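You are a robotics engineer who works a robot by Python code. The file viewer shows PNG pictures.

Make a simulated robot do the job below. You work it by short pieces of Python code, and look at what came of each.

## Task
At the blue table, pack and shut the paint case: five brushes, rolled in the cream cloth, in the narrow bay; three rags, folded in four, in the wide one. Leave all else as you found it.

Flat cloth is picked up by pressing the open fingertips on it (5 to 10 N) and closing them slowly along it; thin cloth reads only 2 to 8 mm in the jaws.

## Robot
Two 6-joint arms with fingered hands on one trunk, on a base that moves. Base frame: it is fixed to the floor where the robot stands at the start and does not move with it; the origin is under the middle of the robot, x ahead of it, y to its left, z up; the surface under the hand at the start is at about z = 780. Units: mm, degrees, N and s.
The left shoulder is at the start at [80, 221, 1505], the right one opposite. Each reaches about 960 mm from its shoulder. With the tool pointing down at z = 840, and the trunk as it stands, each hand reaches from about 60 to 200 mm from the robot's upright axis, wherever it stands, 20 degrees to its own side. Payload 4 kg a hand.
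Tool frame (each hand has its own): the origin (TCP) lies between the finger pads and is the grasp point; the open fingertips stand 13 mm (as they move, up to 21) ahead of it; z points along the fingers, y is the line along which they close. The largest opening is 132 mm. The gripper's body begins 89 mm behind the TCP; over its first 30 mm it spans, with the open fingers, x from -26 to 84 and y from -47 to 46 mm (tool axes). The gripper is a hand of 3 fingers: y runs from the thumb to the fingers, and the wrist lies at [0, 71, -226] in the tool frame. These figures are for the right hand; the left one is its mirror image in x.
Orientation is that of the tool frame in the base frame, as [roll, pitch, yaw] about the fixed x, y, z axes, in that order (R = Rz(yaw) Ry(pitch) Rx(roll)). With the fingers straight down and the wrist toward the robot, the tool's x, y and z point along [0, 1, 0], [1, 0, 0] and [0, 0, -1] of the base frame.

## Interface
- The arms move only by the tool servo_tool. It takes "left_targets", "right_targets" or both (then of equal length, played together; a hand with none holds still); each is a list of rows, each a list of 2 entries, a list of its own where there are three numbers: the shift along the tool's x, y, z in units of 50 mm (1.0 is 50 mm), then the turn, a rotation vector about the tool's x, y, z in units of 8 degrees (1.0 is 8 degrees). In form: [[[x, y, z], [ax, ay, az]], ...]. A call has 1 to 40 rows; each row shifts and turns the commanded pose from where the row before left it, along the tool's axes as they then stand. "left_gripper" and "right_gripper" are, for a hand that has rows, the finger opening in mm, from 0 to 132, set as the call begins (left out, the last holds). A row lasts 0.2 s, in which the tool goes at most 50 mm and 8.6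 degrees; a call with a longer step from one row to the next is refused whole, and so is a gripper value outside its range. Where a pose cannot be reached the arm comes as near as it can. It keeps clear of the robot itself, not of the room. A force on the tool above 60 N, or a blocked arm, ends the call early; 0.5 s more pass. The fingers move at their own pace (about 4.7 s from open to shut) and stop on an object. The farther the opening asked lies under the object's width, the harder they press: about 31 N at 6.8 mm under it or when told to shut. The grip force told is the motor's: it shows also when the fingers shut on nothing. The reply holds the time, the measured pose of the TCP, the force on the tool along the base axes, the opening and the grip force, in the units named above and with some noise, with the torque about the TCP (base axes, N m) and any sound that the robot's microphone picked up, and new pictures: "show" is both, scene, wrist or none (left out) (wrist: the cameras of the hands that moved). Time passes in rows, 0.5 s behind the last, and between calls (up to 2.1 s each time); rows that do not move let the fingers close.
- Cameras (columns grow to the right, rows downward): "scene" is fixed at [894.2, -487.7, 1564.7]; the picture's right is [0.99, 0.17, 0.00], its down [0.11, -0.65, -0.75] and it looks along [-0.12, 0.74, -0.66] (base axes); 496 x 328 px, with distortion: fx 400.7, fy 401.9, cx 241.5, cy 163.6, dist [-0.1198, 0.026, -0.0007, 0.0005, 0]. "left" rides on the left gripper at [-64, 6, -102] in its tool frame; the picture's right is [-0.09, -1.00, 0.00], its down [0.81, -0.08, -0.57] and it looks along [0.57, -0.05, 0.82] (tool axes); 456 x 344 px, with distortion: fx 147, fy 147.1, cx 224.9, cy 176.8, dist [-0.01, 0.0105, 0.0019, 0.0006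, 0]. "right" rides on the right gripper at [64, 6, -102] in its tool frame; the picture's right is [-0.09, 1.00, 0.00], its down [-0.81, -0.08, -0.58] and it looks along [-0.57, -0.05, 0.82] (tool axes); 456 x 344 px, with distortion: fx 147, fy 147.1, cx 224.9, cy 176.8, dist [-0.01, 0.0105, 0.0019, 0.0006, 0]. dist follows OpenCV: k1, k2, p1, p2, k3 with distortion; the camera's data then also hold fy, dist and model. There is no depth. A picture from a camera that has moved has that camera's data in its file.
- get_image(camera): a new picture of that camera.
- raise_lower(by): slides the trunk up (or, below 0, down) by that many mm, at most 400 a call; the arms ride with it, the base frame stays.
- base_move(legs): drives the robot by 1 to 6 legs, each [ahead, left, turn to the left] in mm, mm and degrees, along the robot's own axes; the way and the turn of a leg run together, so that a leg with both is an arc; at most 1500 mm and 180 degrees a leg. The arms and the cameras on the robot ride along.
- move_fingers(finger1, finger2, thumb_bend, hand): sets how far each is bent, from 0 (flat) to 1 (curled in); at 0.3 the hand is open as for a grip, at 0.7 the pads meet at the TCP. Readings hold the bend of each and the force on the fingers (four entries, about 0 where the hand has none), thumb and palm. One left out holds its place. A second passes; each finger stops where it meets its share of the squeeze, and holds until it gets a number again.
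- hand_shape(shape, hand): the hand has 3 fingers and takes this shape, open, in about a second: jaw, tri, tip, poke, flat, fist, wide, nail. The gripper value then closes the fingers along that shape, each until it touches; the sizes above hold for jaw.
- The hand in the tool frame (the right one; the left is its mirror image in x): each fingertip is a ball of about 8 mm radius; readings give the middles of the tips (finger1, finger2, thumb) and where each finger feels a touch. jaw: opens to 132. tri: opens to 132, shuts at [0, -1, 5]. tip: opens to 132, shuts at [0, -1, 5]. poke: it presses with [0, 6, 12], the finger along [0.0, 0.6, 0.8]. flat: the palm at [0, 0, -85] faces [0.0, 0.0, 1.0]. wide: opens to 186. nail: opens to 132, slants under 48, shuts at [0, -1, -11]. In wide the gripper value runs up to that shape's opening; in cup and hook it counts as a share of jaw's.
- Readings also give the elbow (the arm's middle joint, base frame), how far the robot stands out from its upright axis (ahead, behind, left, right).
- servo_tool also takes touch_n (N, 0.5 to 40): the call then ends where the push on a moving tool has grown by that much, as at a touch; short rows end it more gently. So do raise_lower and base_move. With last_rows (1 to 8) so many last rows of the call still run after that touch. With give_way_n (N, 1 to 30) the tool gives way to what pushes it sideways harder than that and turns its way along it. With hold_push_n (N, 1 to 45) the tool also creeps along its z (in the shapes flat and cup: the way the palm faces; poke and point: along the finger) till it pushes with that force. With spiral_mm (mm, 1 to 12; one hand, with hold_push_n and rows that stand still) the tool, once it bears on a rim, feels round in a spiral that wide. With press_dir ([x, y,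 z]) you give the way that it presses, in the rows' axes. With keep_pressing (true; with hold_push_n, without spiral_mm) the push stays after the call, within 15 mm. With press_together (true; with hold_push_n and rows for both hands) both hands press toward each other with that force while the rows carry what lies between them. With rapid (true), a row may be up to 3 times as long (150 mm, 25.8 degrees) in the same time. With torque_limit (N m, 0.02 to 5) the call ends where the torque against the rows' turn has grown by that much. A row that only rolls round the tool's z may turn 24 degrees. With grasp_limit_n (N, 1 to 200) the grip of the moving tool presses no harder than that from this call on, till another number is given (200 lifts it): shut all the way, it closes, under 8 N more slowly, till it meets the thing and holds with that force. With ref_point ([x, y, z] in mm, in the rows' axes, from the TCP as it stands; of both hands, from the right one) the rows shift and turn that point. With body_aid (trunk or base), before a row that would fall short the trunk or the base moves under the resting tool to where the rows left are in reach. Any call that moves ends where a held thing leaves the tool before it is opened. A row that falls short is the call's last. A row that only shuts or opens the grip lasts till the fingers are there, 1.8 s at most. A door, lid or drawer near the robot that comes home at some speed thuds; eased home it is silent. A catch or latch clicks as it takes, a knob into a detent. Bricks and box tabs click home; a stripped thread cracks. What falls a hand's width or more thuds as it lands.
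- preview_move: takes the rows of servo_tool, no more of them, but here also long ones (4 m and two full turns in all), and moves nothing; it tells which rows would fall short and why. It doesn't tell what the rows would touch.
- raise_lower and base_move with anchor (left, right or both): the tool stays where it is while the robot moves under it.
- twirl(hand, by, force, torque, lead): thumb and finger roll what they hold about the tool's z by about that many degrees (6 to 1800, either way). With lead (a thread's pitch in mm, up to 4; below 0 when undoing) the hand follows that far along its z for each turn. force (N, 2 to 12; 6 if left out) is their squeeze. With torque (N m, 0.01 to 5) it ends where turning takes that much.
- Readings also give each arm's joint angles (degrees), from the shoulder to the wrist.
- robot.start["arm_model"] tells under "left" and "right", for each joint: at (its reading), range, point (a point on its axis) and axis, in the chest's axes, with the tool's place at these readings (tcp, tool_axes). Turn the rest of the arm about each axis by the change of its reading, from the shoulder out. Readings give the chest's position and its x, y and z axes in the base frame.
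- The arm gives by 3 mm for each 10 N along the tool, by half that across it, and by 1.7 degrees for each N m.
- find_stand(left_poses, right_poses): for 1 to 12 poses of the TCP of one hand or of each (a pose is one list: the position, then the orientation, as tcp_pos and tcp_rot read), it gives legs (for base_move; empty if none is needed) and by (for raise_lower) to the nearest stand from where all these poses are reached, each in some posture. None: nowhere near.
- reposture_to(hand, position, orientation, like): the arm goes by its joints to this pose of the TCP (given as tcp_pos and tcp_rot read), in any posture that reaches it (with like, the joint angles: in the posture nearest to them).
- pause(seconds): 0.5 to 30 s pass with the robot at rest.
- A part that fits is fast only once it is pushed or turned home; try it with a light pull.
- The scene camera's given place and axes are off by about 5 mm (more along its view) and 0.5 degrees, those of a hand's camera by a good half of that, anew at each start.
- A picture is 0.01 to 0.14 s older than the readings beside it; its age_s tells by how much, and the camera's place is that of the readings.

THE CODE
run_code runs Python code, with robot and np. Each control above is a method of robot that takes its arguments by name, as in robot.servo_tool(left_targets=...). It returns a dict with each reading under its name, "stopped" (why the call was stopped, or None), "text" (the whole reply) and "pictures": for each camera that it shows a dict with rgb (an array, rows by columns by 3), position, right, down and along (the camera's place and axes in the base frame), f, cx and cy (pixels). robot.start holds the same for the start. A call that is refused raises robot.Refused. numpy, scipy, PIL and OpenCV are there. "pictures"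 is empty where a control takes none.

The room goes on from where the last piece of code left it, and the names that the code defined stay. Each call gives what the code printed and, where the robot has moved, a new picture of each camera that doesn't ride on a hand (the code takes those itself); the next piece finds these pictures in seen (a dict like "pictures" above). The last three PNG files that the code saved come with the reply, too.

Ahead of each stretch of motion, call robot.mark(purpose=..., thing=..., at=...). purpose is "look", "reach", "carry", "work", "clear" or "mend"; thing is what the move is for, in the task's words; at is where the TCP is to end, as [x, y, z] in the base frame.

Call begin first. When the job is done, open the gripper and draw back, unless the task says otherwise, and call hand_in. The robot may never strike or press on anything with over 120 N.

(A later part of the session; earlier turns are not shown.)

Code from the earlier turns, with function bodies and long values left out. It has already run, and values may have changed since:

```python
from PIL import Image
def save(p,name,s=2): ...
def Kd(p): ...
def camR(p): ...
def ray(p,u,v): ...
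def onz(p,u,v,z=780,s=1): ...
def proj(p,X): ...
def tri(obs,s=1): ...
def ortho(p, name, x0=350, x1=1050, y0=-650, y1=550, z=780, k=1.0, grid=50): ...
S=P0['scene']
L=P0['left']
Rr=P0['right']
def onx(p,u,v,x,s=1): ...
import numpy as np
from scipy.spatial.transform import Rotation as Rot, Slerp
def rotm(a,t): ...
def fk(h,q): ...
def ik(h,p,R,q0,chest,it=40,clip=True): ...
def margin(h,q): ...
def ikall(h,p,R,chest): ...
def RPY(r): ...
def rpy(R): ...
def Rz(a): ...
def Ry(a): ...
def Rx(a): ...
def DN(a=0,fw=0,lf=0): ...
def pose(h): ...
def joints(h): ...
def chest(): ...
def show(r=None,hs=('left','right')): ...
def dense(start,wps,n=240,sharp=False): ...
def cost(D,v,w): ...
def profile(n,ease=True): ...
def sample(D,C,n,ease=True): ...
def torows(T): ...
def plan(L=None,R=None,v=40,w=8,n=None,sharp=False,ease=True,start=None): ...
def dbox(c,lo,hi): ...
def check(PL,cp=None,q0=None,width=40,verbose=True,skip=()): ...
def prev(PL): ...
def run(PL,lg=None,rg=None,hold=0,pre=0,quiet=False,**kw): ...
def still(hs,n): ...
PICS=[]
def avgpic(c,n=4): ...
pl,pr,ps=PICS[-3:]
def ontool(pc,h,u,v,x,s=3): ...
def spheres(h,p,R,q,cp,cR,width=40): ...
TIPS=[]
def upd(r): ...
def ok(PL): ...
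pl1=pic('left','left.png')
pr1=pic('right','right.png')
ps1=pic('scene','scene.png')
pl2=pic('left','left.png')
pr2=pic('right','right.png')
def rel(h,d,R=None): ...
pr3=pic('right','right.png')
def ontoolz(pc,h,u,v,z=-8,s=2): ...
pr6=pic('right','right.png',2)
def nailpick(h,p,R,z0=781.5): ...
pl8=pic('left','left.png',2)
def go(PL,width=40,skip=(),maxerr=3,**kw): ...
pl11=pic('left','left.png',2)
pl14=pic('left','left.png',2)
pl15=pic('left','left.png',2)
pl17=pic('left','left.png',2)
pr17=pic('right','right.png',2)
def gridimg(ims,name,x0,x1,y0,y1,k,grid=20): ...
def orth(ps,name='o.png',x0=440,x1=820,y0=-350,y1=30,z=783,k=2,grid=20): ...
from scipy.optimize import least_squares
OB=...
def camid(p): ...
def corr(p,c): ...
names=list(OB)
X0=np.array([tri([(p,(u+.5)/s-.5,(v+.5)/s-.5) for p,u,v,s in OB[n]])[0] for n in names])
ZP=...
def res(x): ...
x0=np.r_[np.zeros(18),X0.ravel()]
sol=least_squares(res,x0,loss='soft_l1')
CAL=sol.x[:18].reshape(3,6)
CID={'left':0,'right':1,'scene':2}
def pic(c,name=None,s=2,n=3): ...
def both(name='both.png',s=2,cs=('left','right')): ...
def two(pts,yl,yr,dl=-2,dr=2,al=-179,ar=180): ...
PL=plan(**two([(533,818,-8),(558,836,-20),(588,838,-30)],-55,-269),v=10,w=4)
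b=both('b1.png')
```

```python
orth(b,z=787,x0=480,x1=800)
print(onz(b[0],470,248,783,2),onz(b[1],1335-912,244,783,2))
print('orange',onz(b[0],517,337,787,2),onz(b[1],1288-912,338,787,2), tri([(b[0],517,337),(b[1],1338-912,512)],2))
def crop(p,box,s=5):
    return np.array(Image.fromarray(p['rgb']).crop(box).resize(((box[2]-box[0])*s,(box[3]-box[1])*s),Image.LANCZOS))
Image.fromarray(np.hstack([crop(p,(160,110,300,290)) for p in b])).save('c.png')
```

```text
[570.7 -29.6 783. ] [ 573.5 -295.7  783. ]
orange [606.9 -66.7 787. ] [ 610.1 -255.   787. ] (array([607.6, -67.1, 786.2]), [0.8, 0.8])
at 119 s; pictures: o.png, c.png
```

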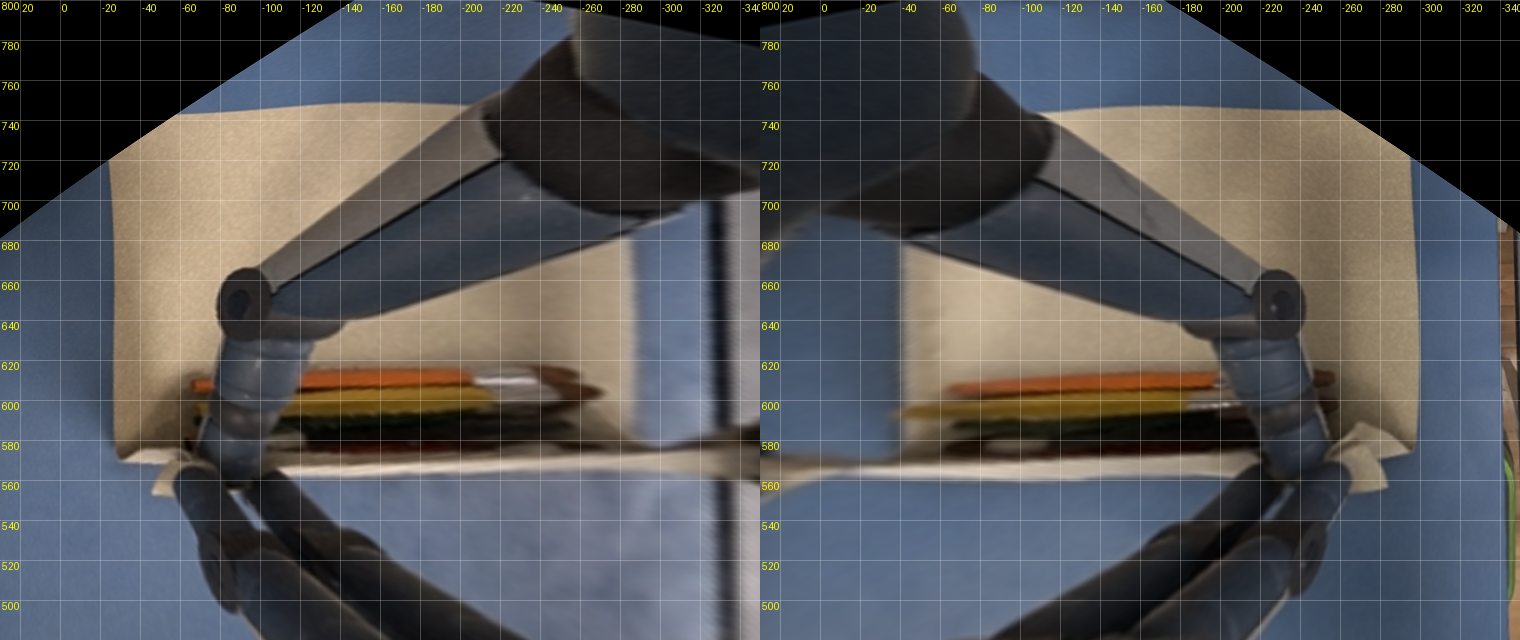

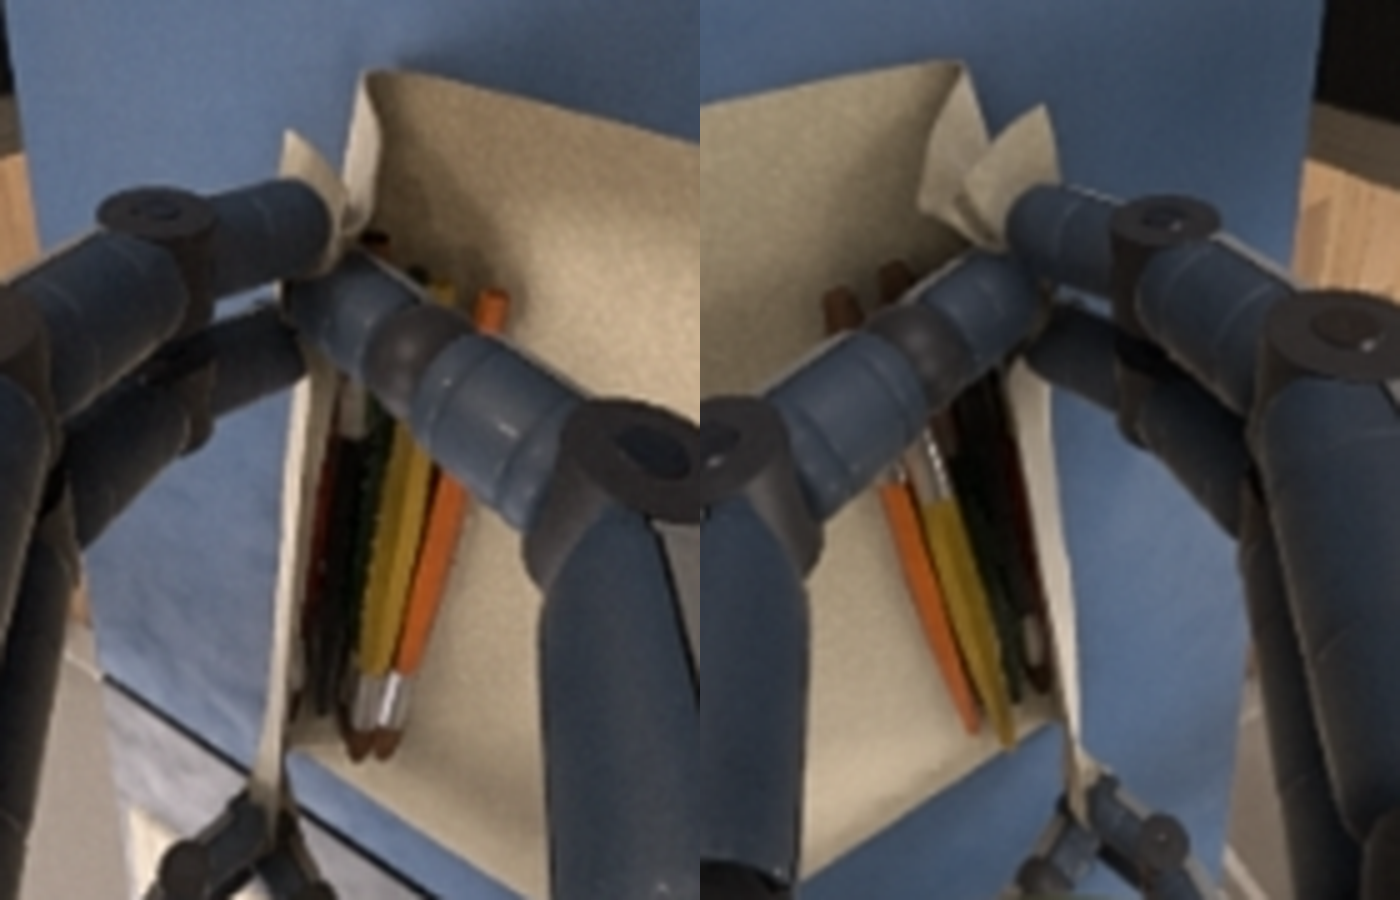

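```python
robot.mark(purpose='work',thing='cream cloth',at=[622,-268,815])
PL=plan(**two([(608,828,-34),(620,815,-35)],-56,-268),v=8,w=4)
r=go(PL,width=5)
b0=both('b0.png')
PL=plan(**two([(632,816,-30)],-56,-268),v=4,w=4,n=4)
r=go(PL,width=30,lg=30,rg=30)
b=both('b1.png')
Image.fromarray(np.vstack([np.hstack([crop(p,(140,110,320,290),4) for p in bb]) for bb in (b0,b)])).save('c.png')
```

```text
left rows 6 ikerr 0.2 margin 7 maxstep 4 qend [ -14.   19.   70.   -2.  -84. -165.] {}
right rows 6 ikerr 0.2 margin 5 maxstep 4 qend [ -13.   19.   70.   -1.  -84. -167.] {}
t 120.8 stopped None base [128.9, -160.7, -0.5] chest [132.3, -157.6, 1426.5] 
  left [618.3, -55.2, 814.8] [145.1, 0.6, -89.3] F [0.2, -0.6, -0.8] w 0.0 g 19.8 q [ -14.    17.8   72.    -1.9  -84.9 -165.2] ff [0.1, 0.1, 0.0, 0.0, 0.1, 0.0]
  right [621.5, -267.5, 814.5] [145.1, -0.1, -90.0] F [-0.1, 2.3, -0.5] w 0.0 g 19.9 q [ -13.1   18.2   71.4   -1.2  -84.5 -166.9] ff [0.0, 0.1, 0.0, 0.0, 0.0, 0.0]
left rows 5 ikerr 0.1 margin 7 maxstep 1 qend [ -14.   17.   74.   -3.  -81. -165.] {}
right rows 5 ikerr 0.1 margin 5 maxstep 1 qend [ -13.   18.   73.   -2.  -81. -167.] {}
t 122.6 stopped None base [128.9, -160.7, -0.5] chest [132.4, -157.6, 1426.5] 
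  left [630.2, -56.2, 816.3] [150.2, 0.3, -89.3] F [0.1, 0.6, -0.4] w 31.6 g 0.0 q [ -14.2   16.3   75.3   -2.9  -81.7 -164.8] ff [0.0, 0.0, 0.1, 0.0, 0.1, 0.1]
  right [634.9, -268.8, 815.8] [149.8, -0.1, -90.0] F [-0.4, 1.1, -0.8] w 31.3 g 0.0 q [ -13.1   17.1   74.    -2.3  -81.5 -166.8] ff [0.0, 0.0, 0.1, 0.0, 0.0, 0.0]
at 123 s; pictures: scene, b0.png, b1.png, c.png
```

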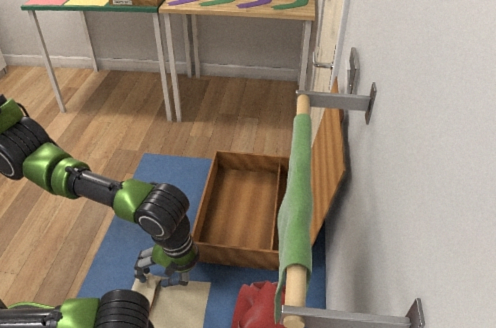

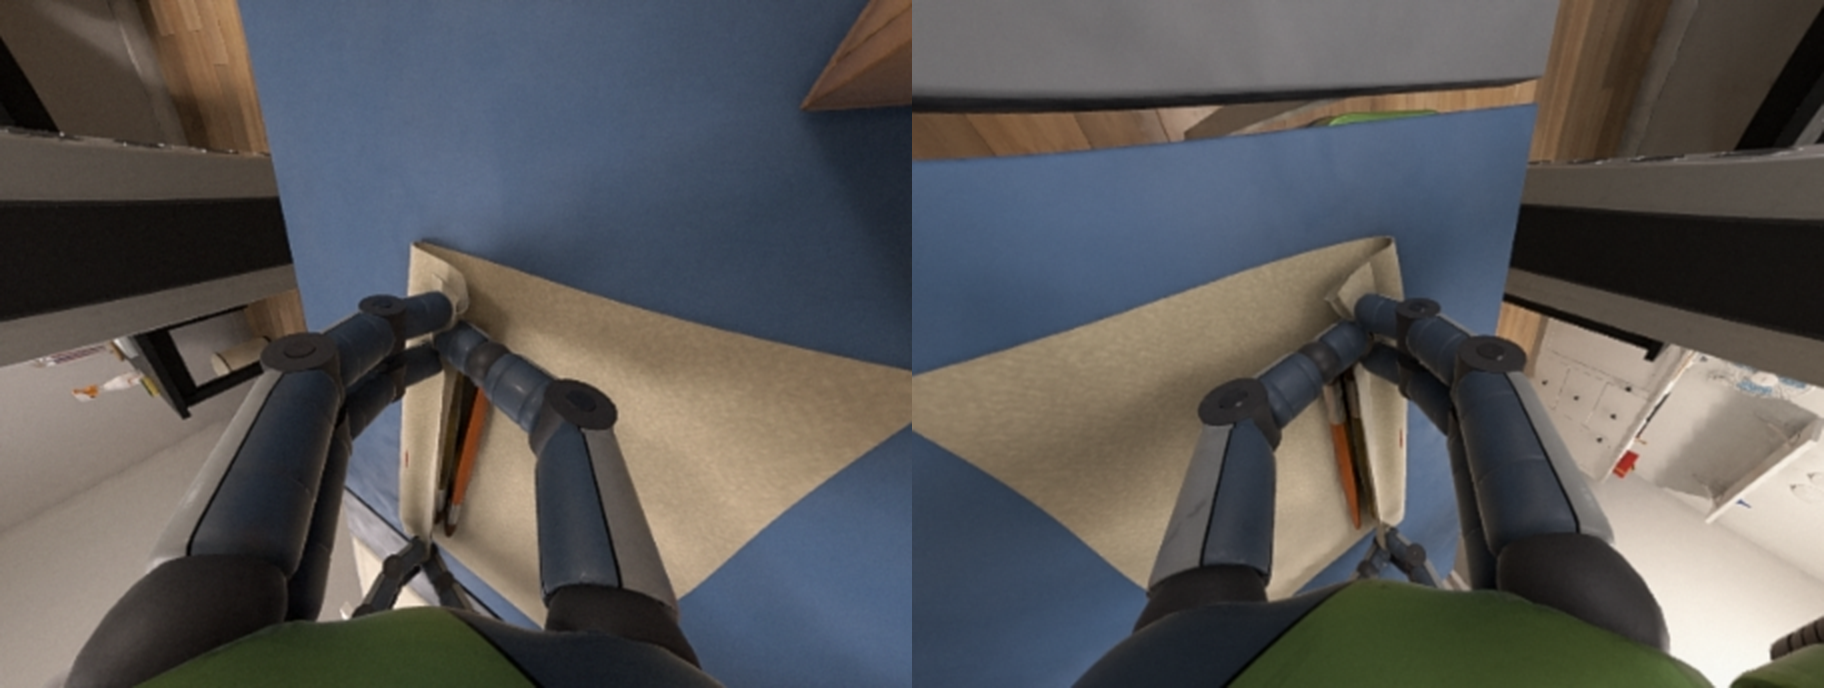

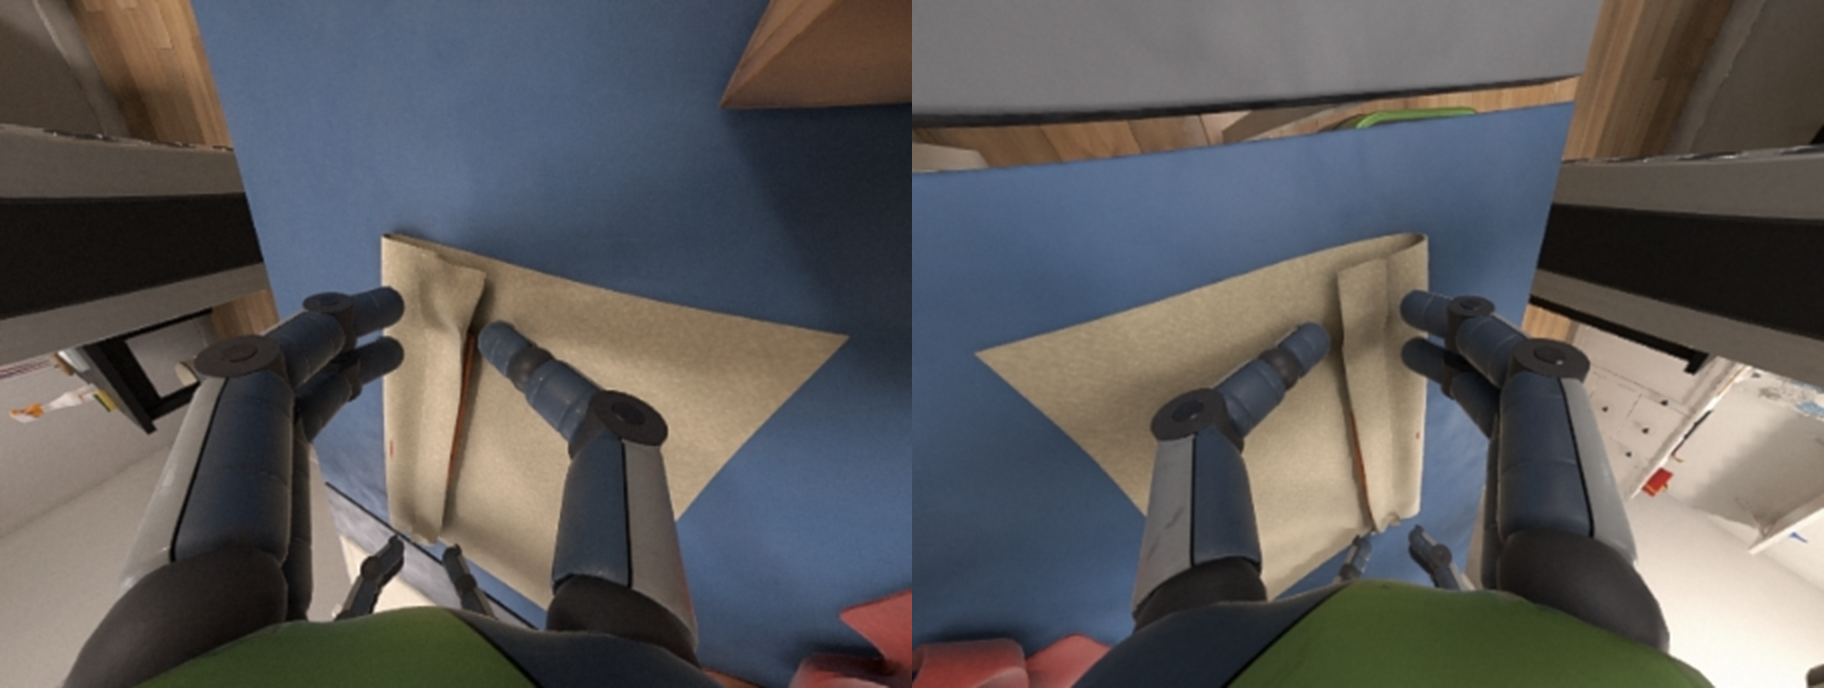

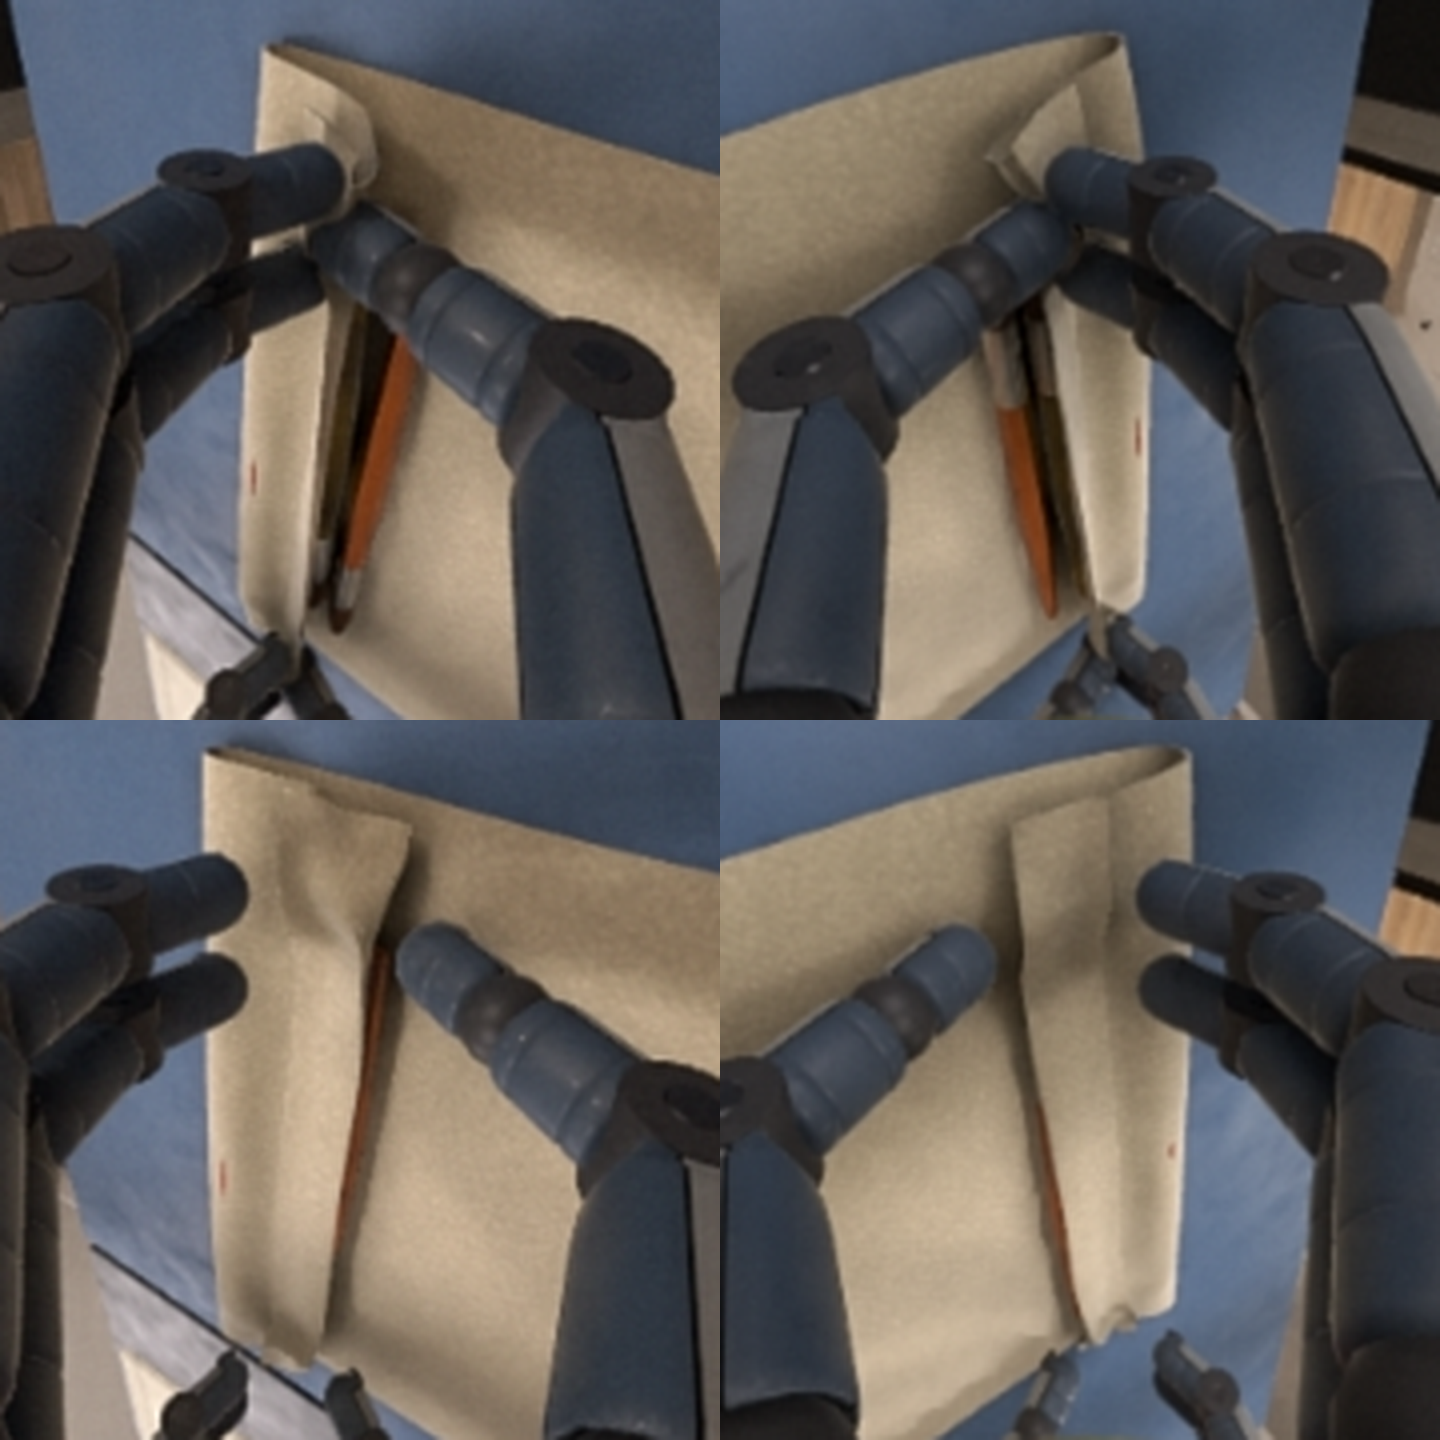

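```python
orth(b,z=795,x0=520,x1=780,k=2.2,y0=-330,y1=0)
print('red spot',tri([(b[0],391,450),(b[1],1417-912,435)],2))
print('fold ends',onz(b[0],384,236,786,2),onz(b[1],1428-912,236,786,2),'far corners',onz(b[0],849,337,782,2),onz(b[1],975-912,353,782,2))
print('crest ends',onz(b[0],487,272,792,2),onz(b[1],1338-912,268,792,2), tri([(b[0],487,272),(b[1],1374-912,530)],2),tri([(b[0],441,541),(b[1],1338-912,268)],2))
```

```text
red spot (array([ 594.1, -167.2,  803.1]), [0.3, 0.3])
fold ends [577.9 -29.7 786. ] [ 575.4 -293.5  786. ] far corners [745.6 -23.7 782. ] [ 750.6 -292.6  782. ]
crest ends [636.9 -30.8 792. ] [ 630.9 -291.9  792. ] (array([630.9, -34.1, 783.8]), [2.8, 2.8]) (array([ 633.1, -290.4,  786.4]), [4.3, 4.3])
at 123 s; pictures: o.png
```

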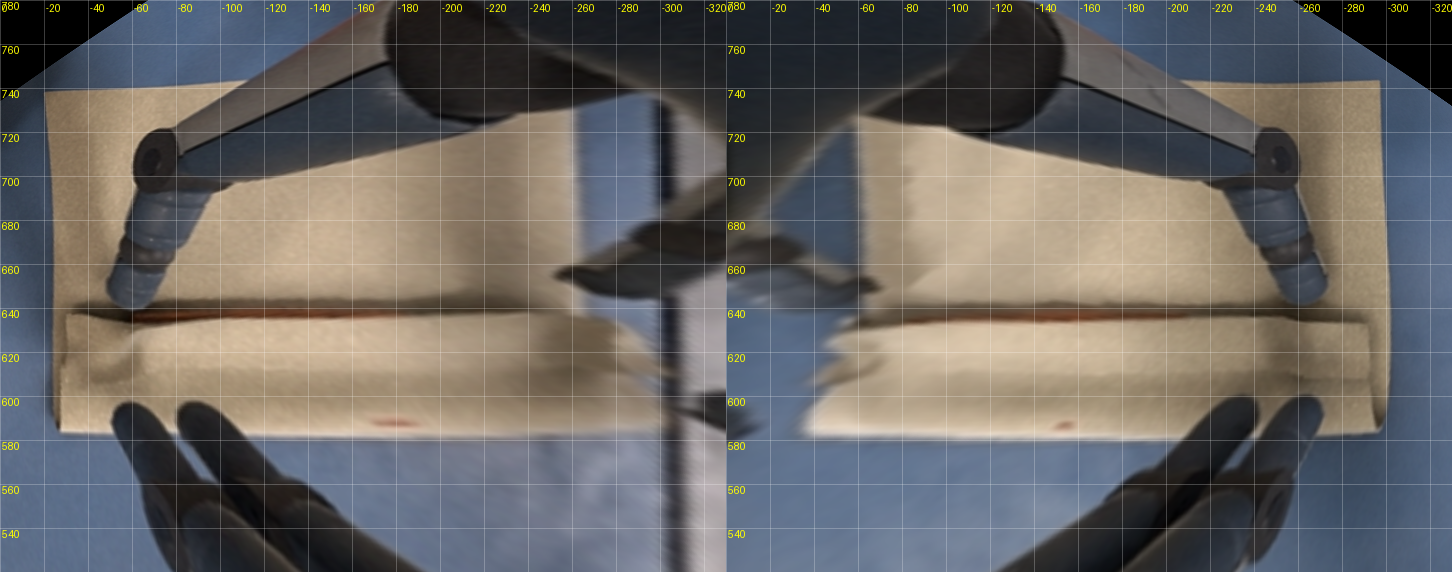

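```python
YL,YR,LF=-92,-232,7
def RL_(f): return Ry(-f)@DN(-180,0,-LF)
def RR_(f): return Ry(-f)@DN(180,0,LF)
def tw(pts,yl=None,yr=None): return dict(L=[([x,yl or YL,z],RL_(f)) for x,z,f in pts],R=[([x,yr or YR,z],RR_(f)) for x,z,f in pts])
PL=plan(L=[([628,-60,838],DN(-179,-22))]+tw([(609,880,0)])['L'],R=[([632,-265,838],DN(180,-22))]+tw([(609,880,0)])['R'],v=22,w=7)
q=check(PL,width=70); print(ok(PL))
cp=[131,-157.6,1350]
st={'left':([609,YL,798],RL_(0)),'right':([609,YR,798],RR_(0))}
P2=plan(**tw([(612,806,-25),(615,815,-55)]),start=st); check(P2,cp=cp,q0=q,width=35)
P2=plan(**tw([(612,806,25)]),start=st); check(P2,cp=cp,q0=q,width=35)
```

```text
left rows 6 ikerr 0.1 margin 8 maxstep 9 qend [ -21.   -4.  109.   -9.  -66. -156.] {}
right rows 6 ikerr 0.1 margin 6 maxstep 9 qend [ -20.   -4.  109.   -8.  -66. -157.] {}
  arms gap (32, 6, 'wrist', 'wrist')
True
left rows 9 ikerr 0.0 margin 11 maxstep 9 qend [ -13.   31.   57.    9. -102. -161.] {}
right rows 9 ikerr 0.0 margin 10 maxstep 9 qend [ -12.   31.   58.    9. -102. -162.] {}
  arms gap (31, 9, 'wrist', 'wrist')
left rows 5 ikerr 0.0 margin 18 maxstep 8 qend [ -27.  -16.  112.  -33.  -37. -136.] {}
right rows 5 ikerr 0.0 margin 16 maxstep 7 qend [ -26.  -16.  112.  -31.  -36. -139.] {}
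  arms gap (32, 0, 'wrist', 'wrist')
at 123 s; pictures: scene
```

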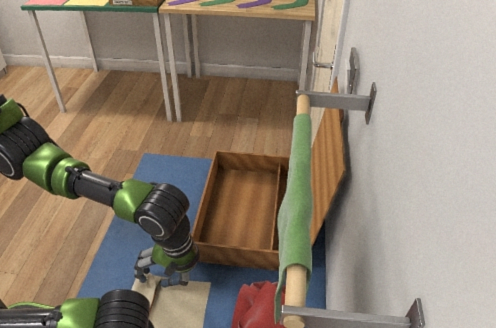

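```python
robot.mark(purpose='reach',thing='brushes in the cream cloth',at=[609,YR,799])
r=go(PL,width=70,lg=72,rg=72)
r=upd(robot.raise_lower(by=-68)); show(r)
r=go(plan(**tw([(608,799,0)]),v=5),width=72)
b=both('b1.png')
```

```text
left rows 6 ikerr 0.1 margin 8 maxstep 9 qend [ -21.   -4.  109.   -9.  -66. -156.] {}
right rows 6 ikerr 0.1 margin 6 maxstep 9 qend [ -20.   -4.  109.   -8.  -66. -157.] {}
  arms gap (32, 6, 'wrist', 'wrist')
t 124.5 stopped None base [129.0, -160.7, -0.5] chest [131.3, -157.6, 1426.5] 
  left [609.6, -92.4, 879.5] [179.8, -7.1, -89.6] F [-0.5, 0.5, -0.2] w 71.0 g 0.1 q [ -21.2   -3.8  109.3   -9.4  -66.1 -155. ] ff [0.0, 0.0, 0.0, 0.1, 0.0, 0.0]
  right [608.7, -231.2, 880.0] [180.0, 7.1, -90.2] F [-0.1, 0.4, -1.4] w 71.0 g 0.0 q [ -20.2   -4.4  109.9   -8.5  -65.7 -156.5] ff [0.1, 0.0, 0.1, 0.0, 0.1, 0.1]
t 125.9 stopped None base [128.9, -160.7, -0.5] chest [130.8, -157.6, 1358.5] 
  left [609.3, -92.4, 812.1] [179.8, -7.0, -89.7] F [-0.4, 0.0, 0.3] w 71.0 g 0.1 q [ -21.2   -3.8  109.3   -9.4  -66.2 -155.1] ff [0.0, 0.1, 0.0, 0.1, 0.0, 0.0]
  right [607.9, -231.8, 812.5] [180.0, 7.1, -90.2] F [0.1, 0.4, -0.7] w 71.0 g 0.0 q [ -20.1   -4.5  110.1   -8.4  -65.8 -156.6] ff [0.2, 0.1, 0.1, 0.0, 0.0, 0.0]
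left rows 3 ikerr 0.0 margin 17 maxstep 1 qend [ -21.   -4.  107.   -9.  -64. -155.] {}
right rows 3 ikerr 0.0 margin 15 maxstep 1 qend [ -20.   -4.  107.   -8.  -63. -157.] {}
  arms gap (31, 0, 'wrist', 'wrist')
t 126.9 stopped None base [128.9, -160.7, -0.5] chest [130.7, -157.6, 1358.6] 
  left [608.1, -91.8, 799.1] [-179.8, -7.0, -90.2] F [0.2, 0.4, 0.4] w 71.0 g 0.1 q [ -21.2   -4.5  107.7   -9.4  -63.6 -155.2] ff [0.0, 0.0, 0.0, 0.0, 0.0, 0.1]
  right [608.1, -232.1, 799.0] [180.0, 7.0, -90.2] F [1.0, 0.4, -0.1] w 71.0 g 0.0 q [ -20.1   -4.7  108.    -8.6  -63.6 -156.3] ff [0.1, 0.0, 0.0, 0.0, 0.0, 0.0]
at 127 s; pictures: scene, b1.png
```

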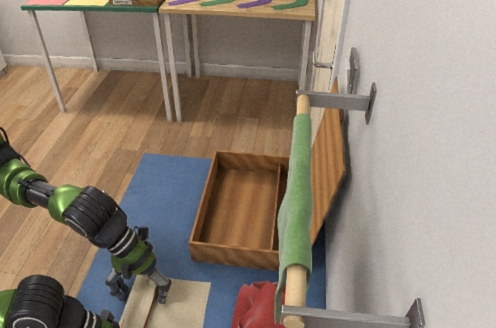

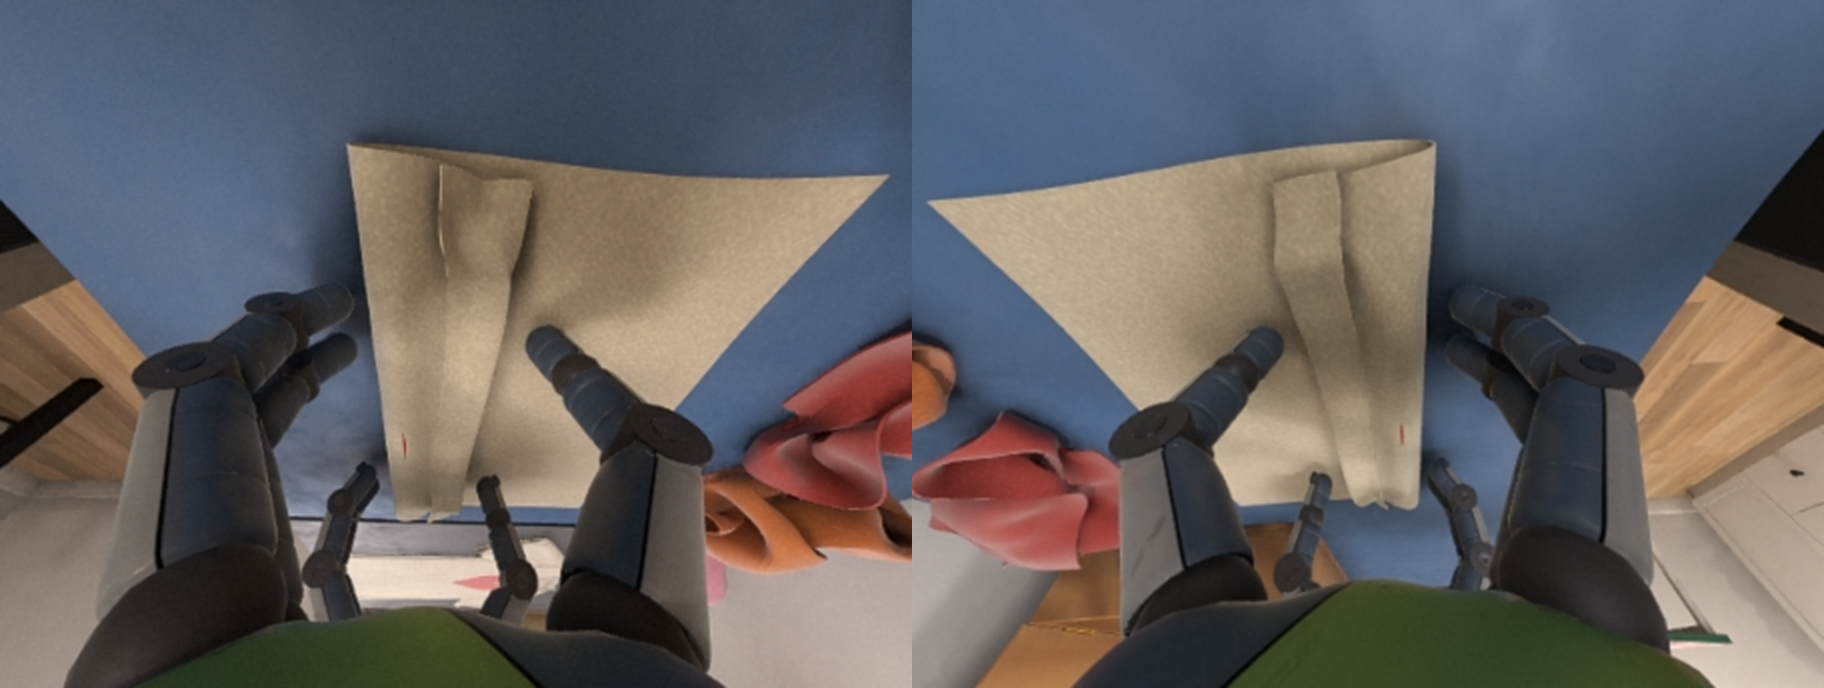

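```python
robot.mark(purpose='work',thing='brushes in the cream cloth',at=[608,YR,798])
r=run(plan(**tw([(608,798,0)]),v=1,n=4),lg=30,rg=30,grasp_limit_n=6)
b=both('b1.png')
def crops(b,box=(140,60,320,290),s=4,name='c.png'): Image.fromarray(np.hstack([crop(p,box,s) for p in b])).save(name)
crops(b)
```

```text
t 128.9 stopped None base [128.9, -160.7, -0.5] chest [129.4, -157.7, 1358.7] 
  left [608.2, -92.0, 800.9] [179.9, -7.1, -89.6] F [0.0, 1.5, 6.7] w 33.1 g 4.8 q [ -21.2   -4.2  107.7   -9.5  -64.1 -154.7] ff [0.9, 0.0, 0.1, 0.0, 4.3, 0.0]
  right [608.2, -231.8, 799.0] [179.9, 7.0, -89.7] F [-0.4, -0.8, 3.5] w 32.5 g 4.7 q [ -20.    -4.5  107.7   -8.1  -63.5 -156.9] ff [2.2, 2.1, 0.0, 0.0, 3.1, 0.0]
at 129 s; pictures: scene, b1.png, c.png
```

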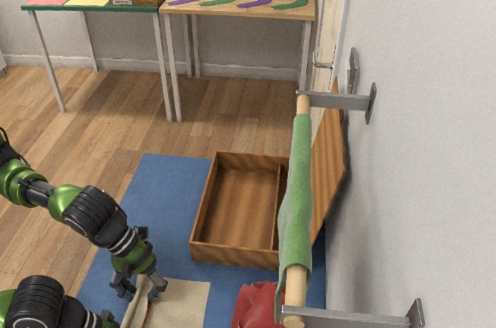

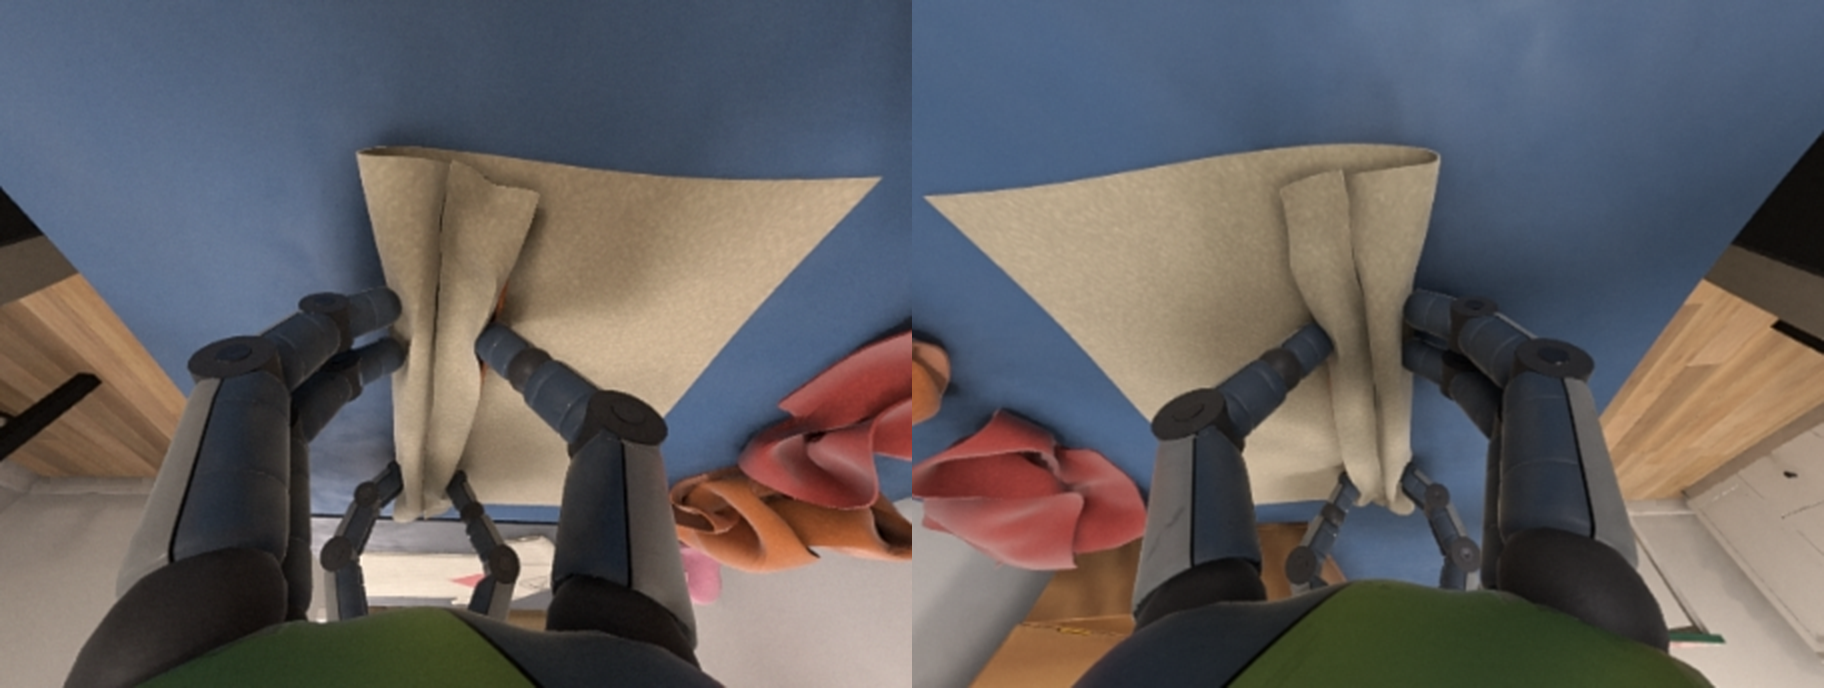

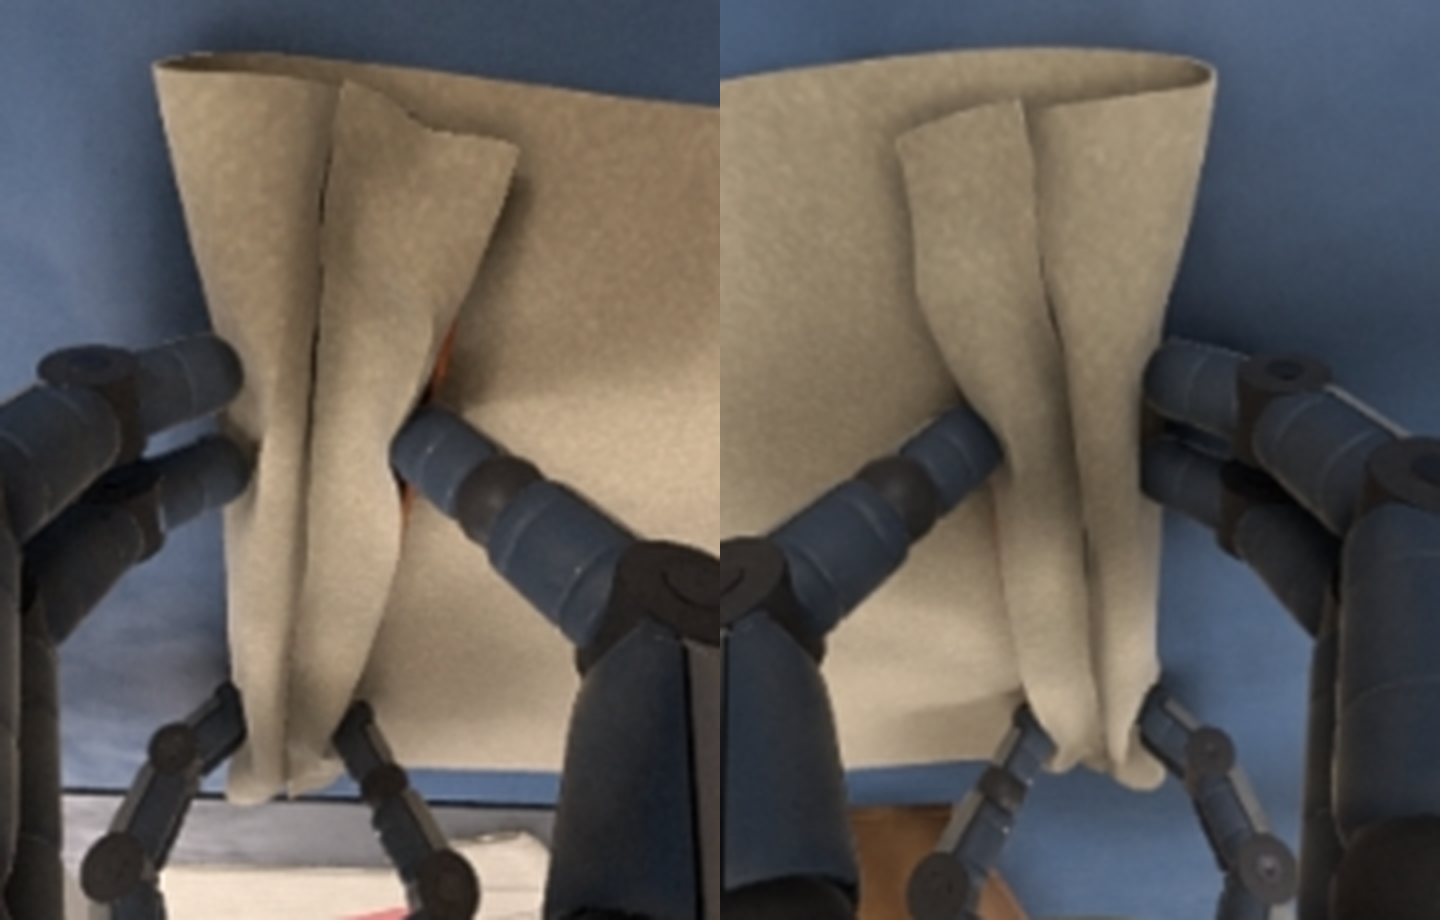

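```python
robot.mark(purpose='clear',thing='brushes in the cream cloth',at=[608,YR,830])
r=run(still(['left','right'],2),lg=56,rg=56,quiet=True)
robot.mark(purpose='reach',thing='cream cloth',at=[725,-268,795])
PL=plan(L=[([608,YL,828],RL_(0)),([660,-72,842],DN(-179,0,-3)),([718,-52,825],DN(-178))],R=[([608,YR,828],RR_(0)),([662,-250,842],DN(179,0,3)),([722,-266,825],DN(178))],v=22)
r=go(PL,width=56)
b=both('b1.png'); orth(b,z=783,x0=520,x1=820,k=2.2,y0=-330,y1=0)
```

```text
left rows 9 ikerr 0.1 margin 10 maxstep 4 qend [ -15.   12.   92.  -12.  -66. -162.] {}
right rows 9 ikerr 0.1 margin 9 maxstep 4 qend [ -15.   13.   92.  -11.  -66. -163.] {}
  arms gap (28, 3, 'wrist', 'wrist')
t 133.3 stopped None base [128.9, -160.7, -0.5] chest [132.1, -157.6, 1358.6] 
  left [717.5, -52.3, 821.0] [-179.8, 0.2, -88.2] F [0.1, -0.2, 0.7] w 55.7 g 0.0 q [ -15.1   11.1   93.5  -12.1  -66.  -162. ] ff [0.1, 0.0, 0.0, 0.0, 0.0, 0.0]
  right [721.3, -265.4, 824.3] [-179.9, 0.3, -91.8] F [0.1, 0.8, -0.9] w 56.5 g 0.0 q [ -14.7   11.8   93.2  -11.3  -66.2 -162.6] ff [0.0, 0.0, 0.1, 0.1, 0.0, 0.0]
at 133 s; pictures: scene, b1.png, o.png
```

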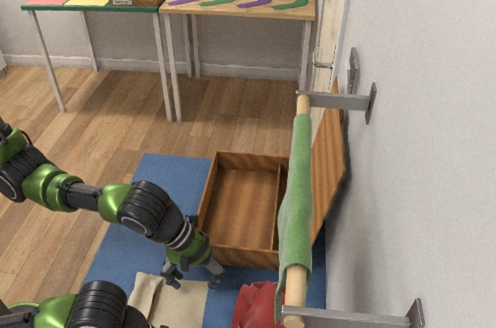

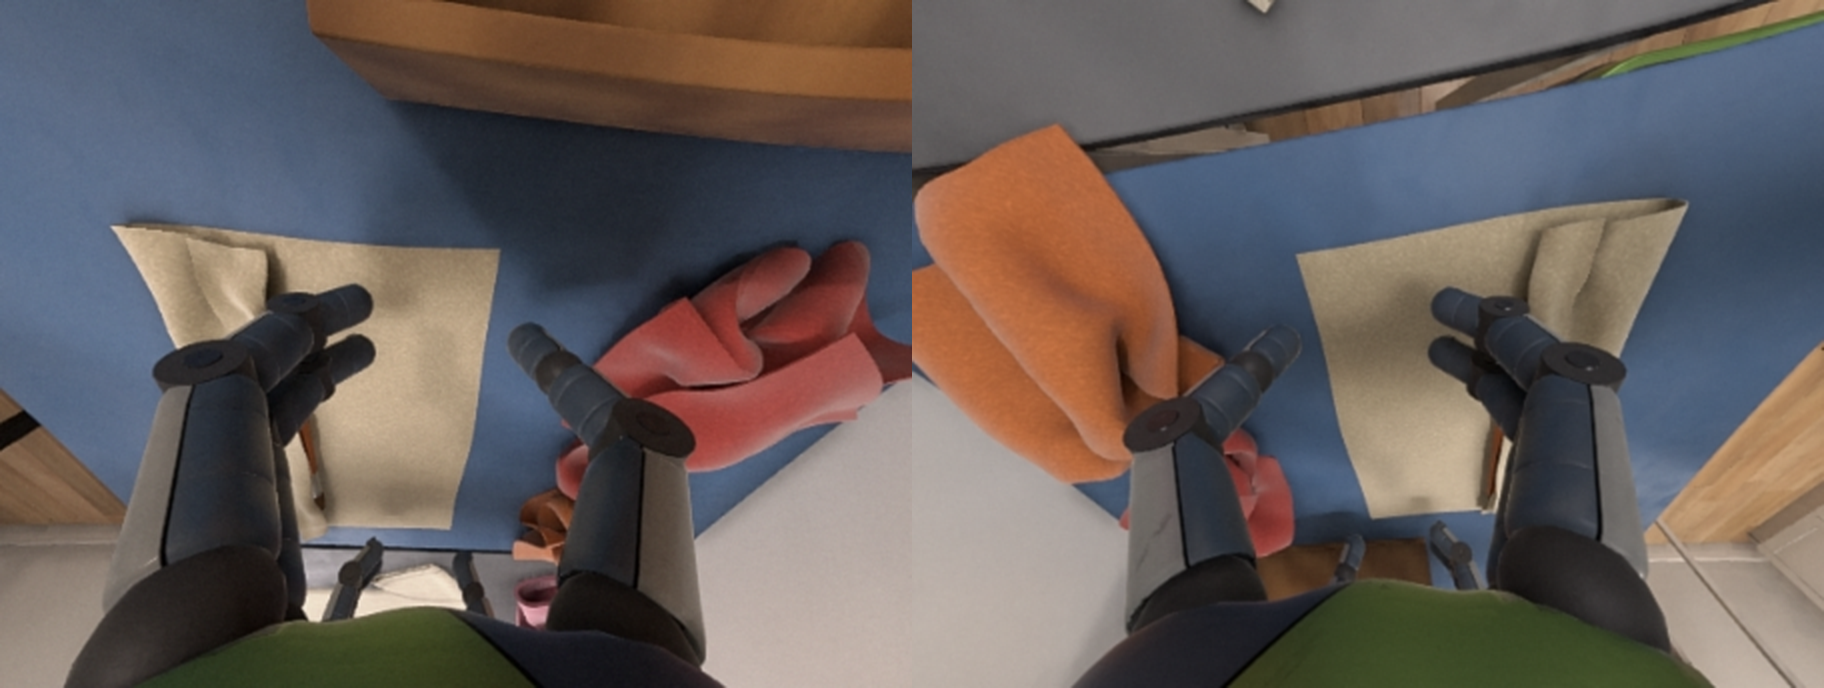

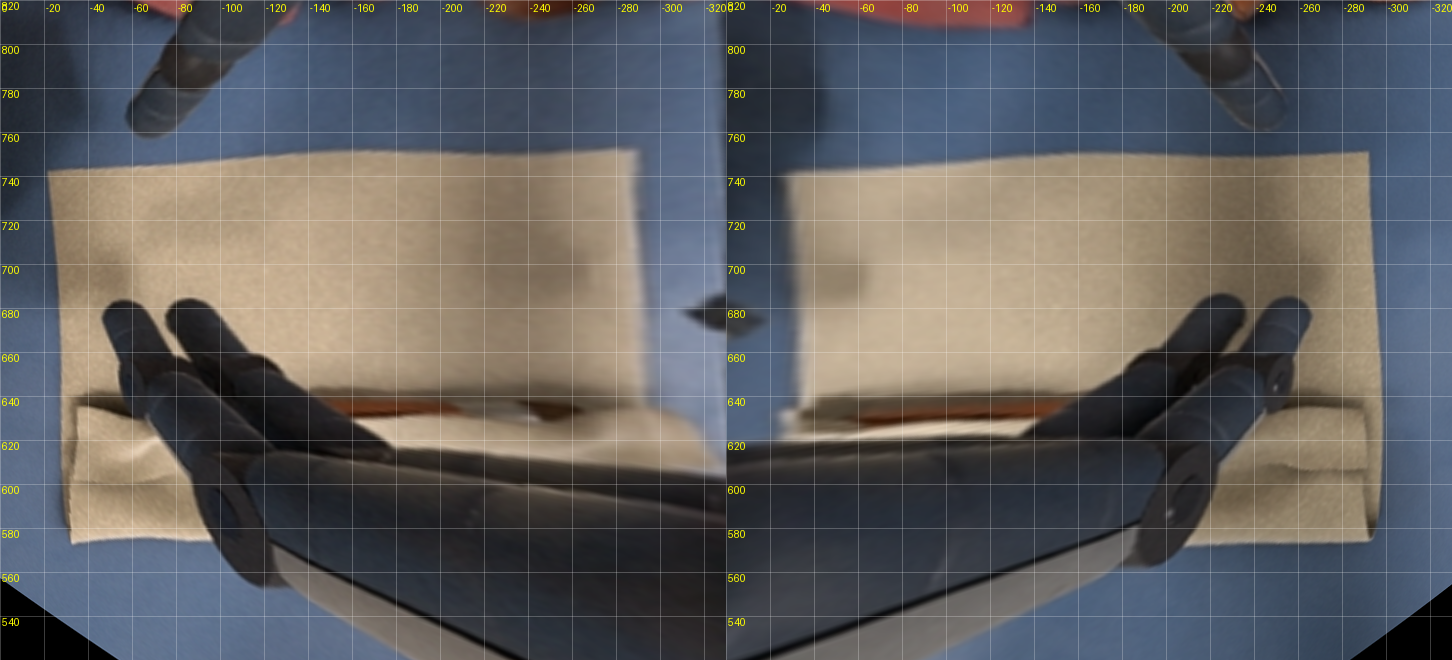

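```python
robot.mark(purpose='mend',thing='cream cloth',at=[603,-275,797])
PL=plan(L=[([660,-50,832],DN(-179)),([608,-48,826],DN(-179)),([602,-48,808],DN(-179))],R=[([662,-271,832],DN(180)),([609,-275,826],DN(180)),([603,-275,808],DN(180))],v=20)
r=go(PL,width=30,lg=13,rg=13)
b=both('b1.png'); crops(b,(140,90,320,250))
orth(b,z=790,x0=540,x1=700,k=2.2,y0=-330,y1=0)
```

```text
left rows 9 ikerr 0.2 margin 10 maxstep 4 qend [ -19.   -5.  110.  -14.  -67. -159.] {}
right rows 9 ikerr 0.2 margin 8 maxstep 4 qend [ -18.   -5.  110.  -12.  -67. -161.] {}
t 135.5 stopped None base [129.0, -160.7, -0.5] chest [130.7, -157.6, 1358.6] 
  left [601.2, -48.2, 808.5] [179.9, 0.1, -88.7] F [0.4, 0.4, 0.5] w 12.8 g 0.1 q [ -19.3   -5.8  111.   -14.3  -67.8 -158.3] ff [0.0, 0.1, 0.0, 0.1, 0.0, 0.1]
  right [603.0, -274.4, 807.5] [-179.7, -0.3, -90.2] F [0.7, 0.2, -1.4] w 13.6 g 0.1 q [ -18.3   -6.   111.   -13.1  -66.7 -160.7] ff [0.0, 0.0, 0.1, 0.0, 0.0, 0.0]
at 136 s; pictures: scene, b1.png, c.png, o.png
```

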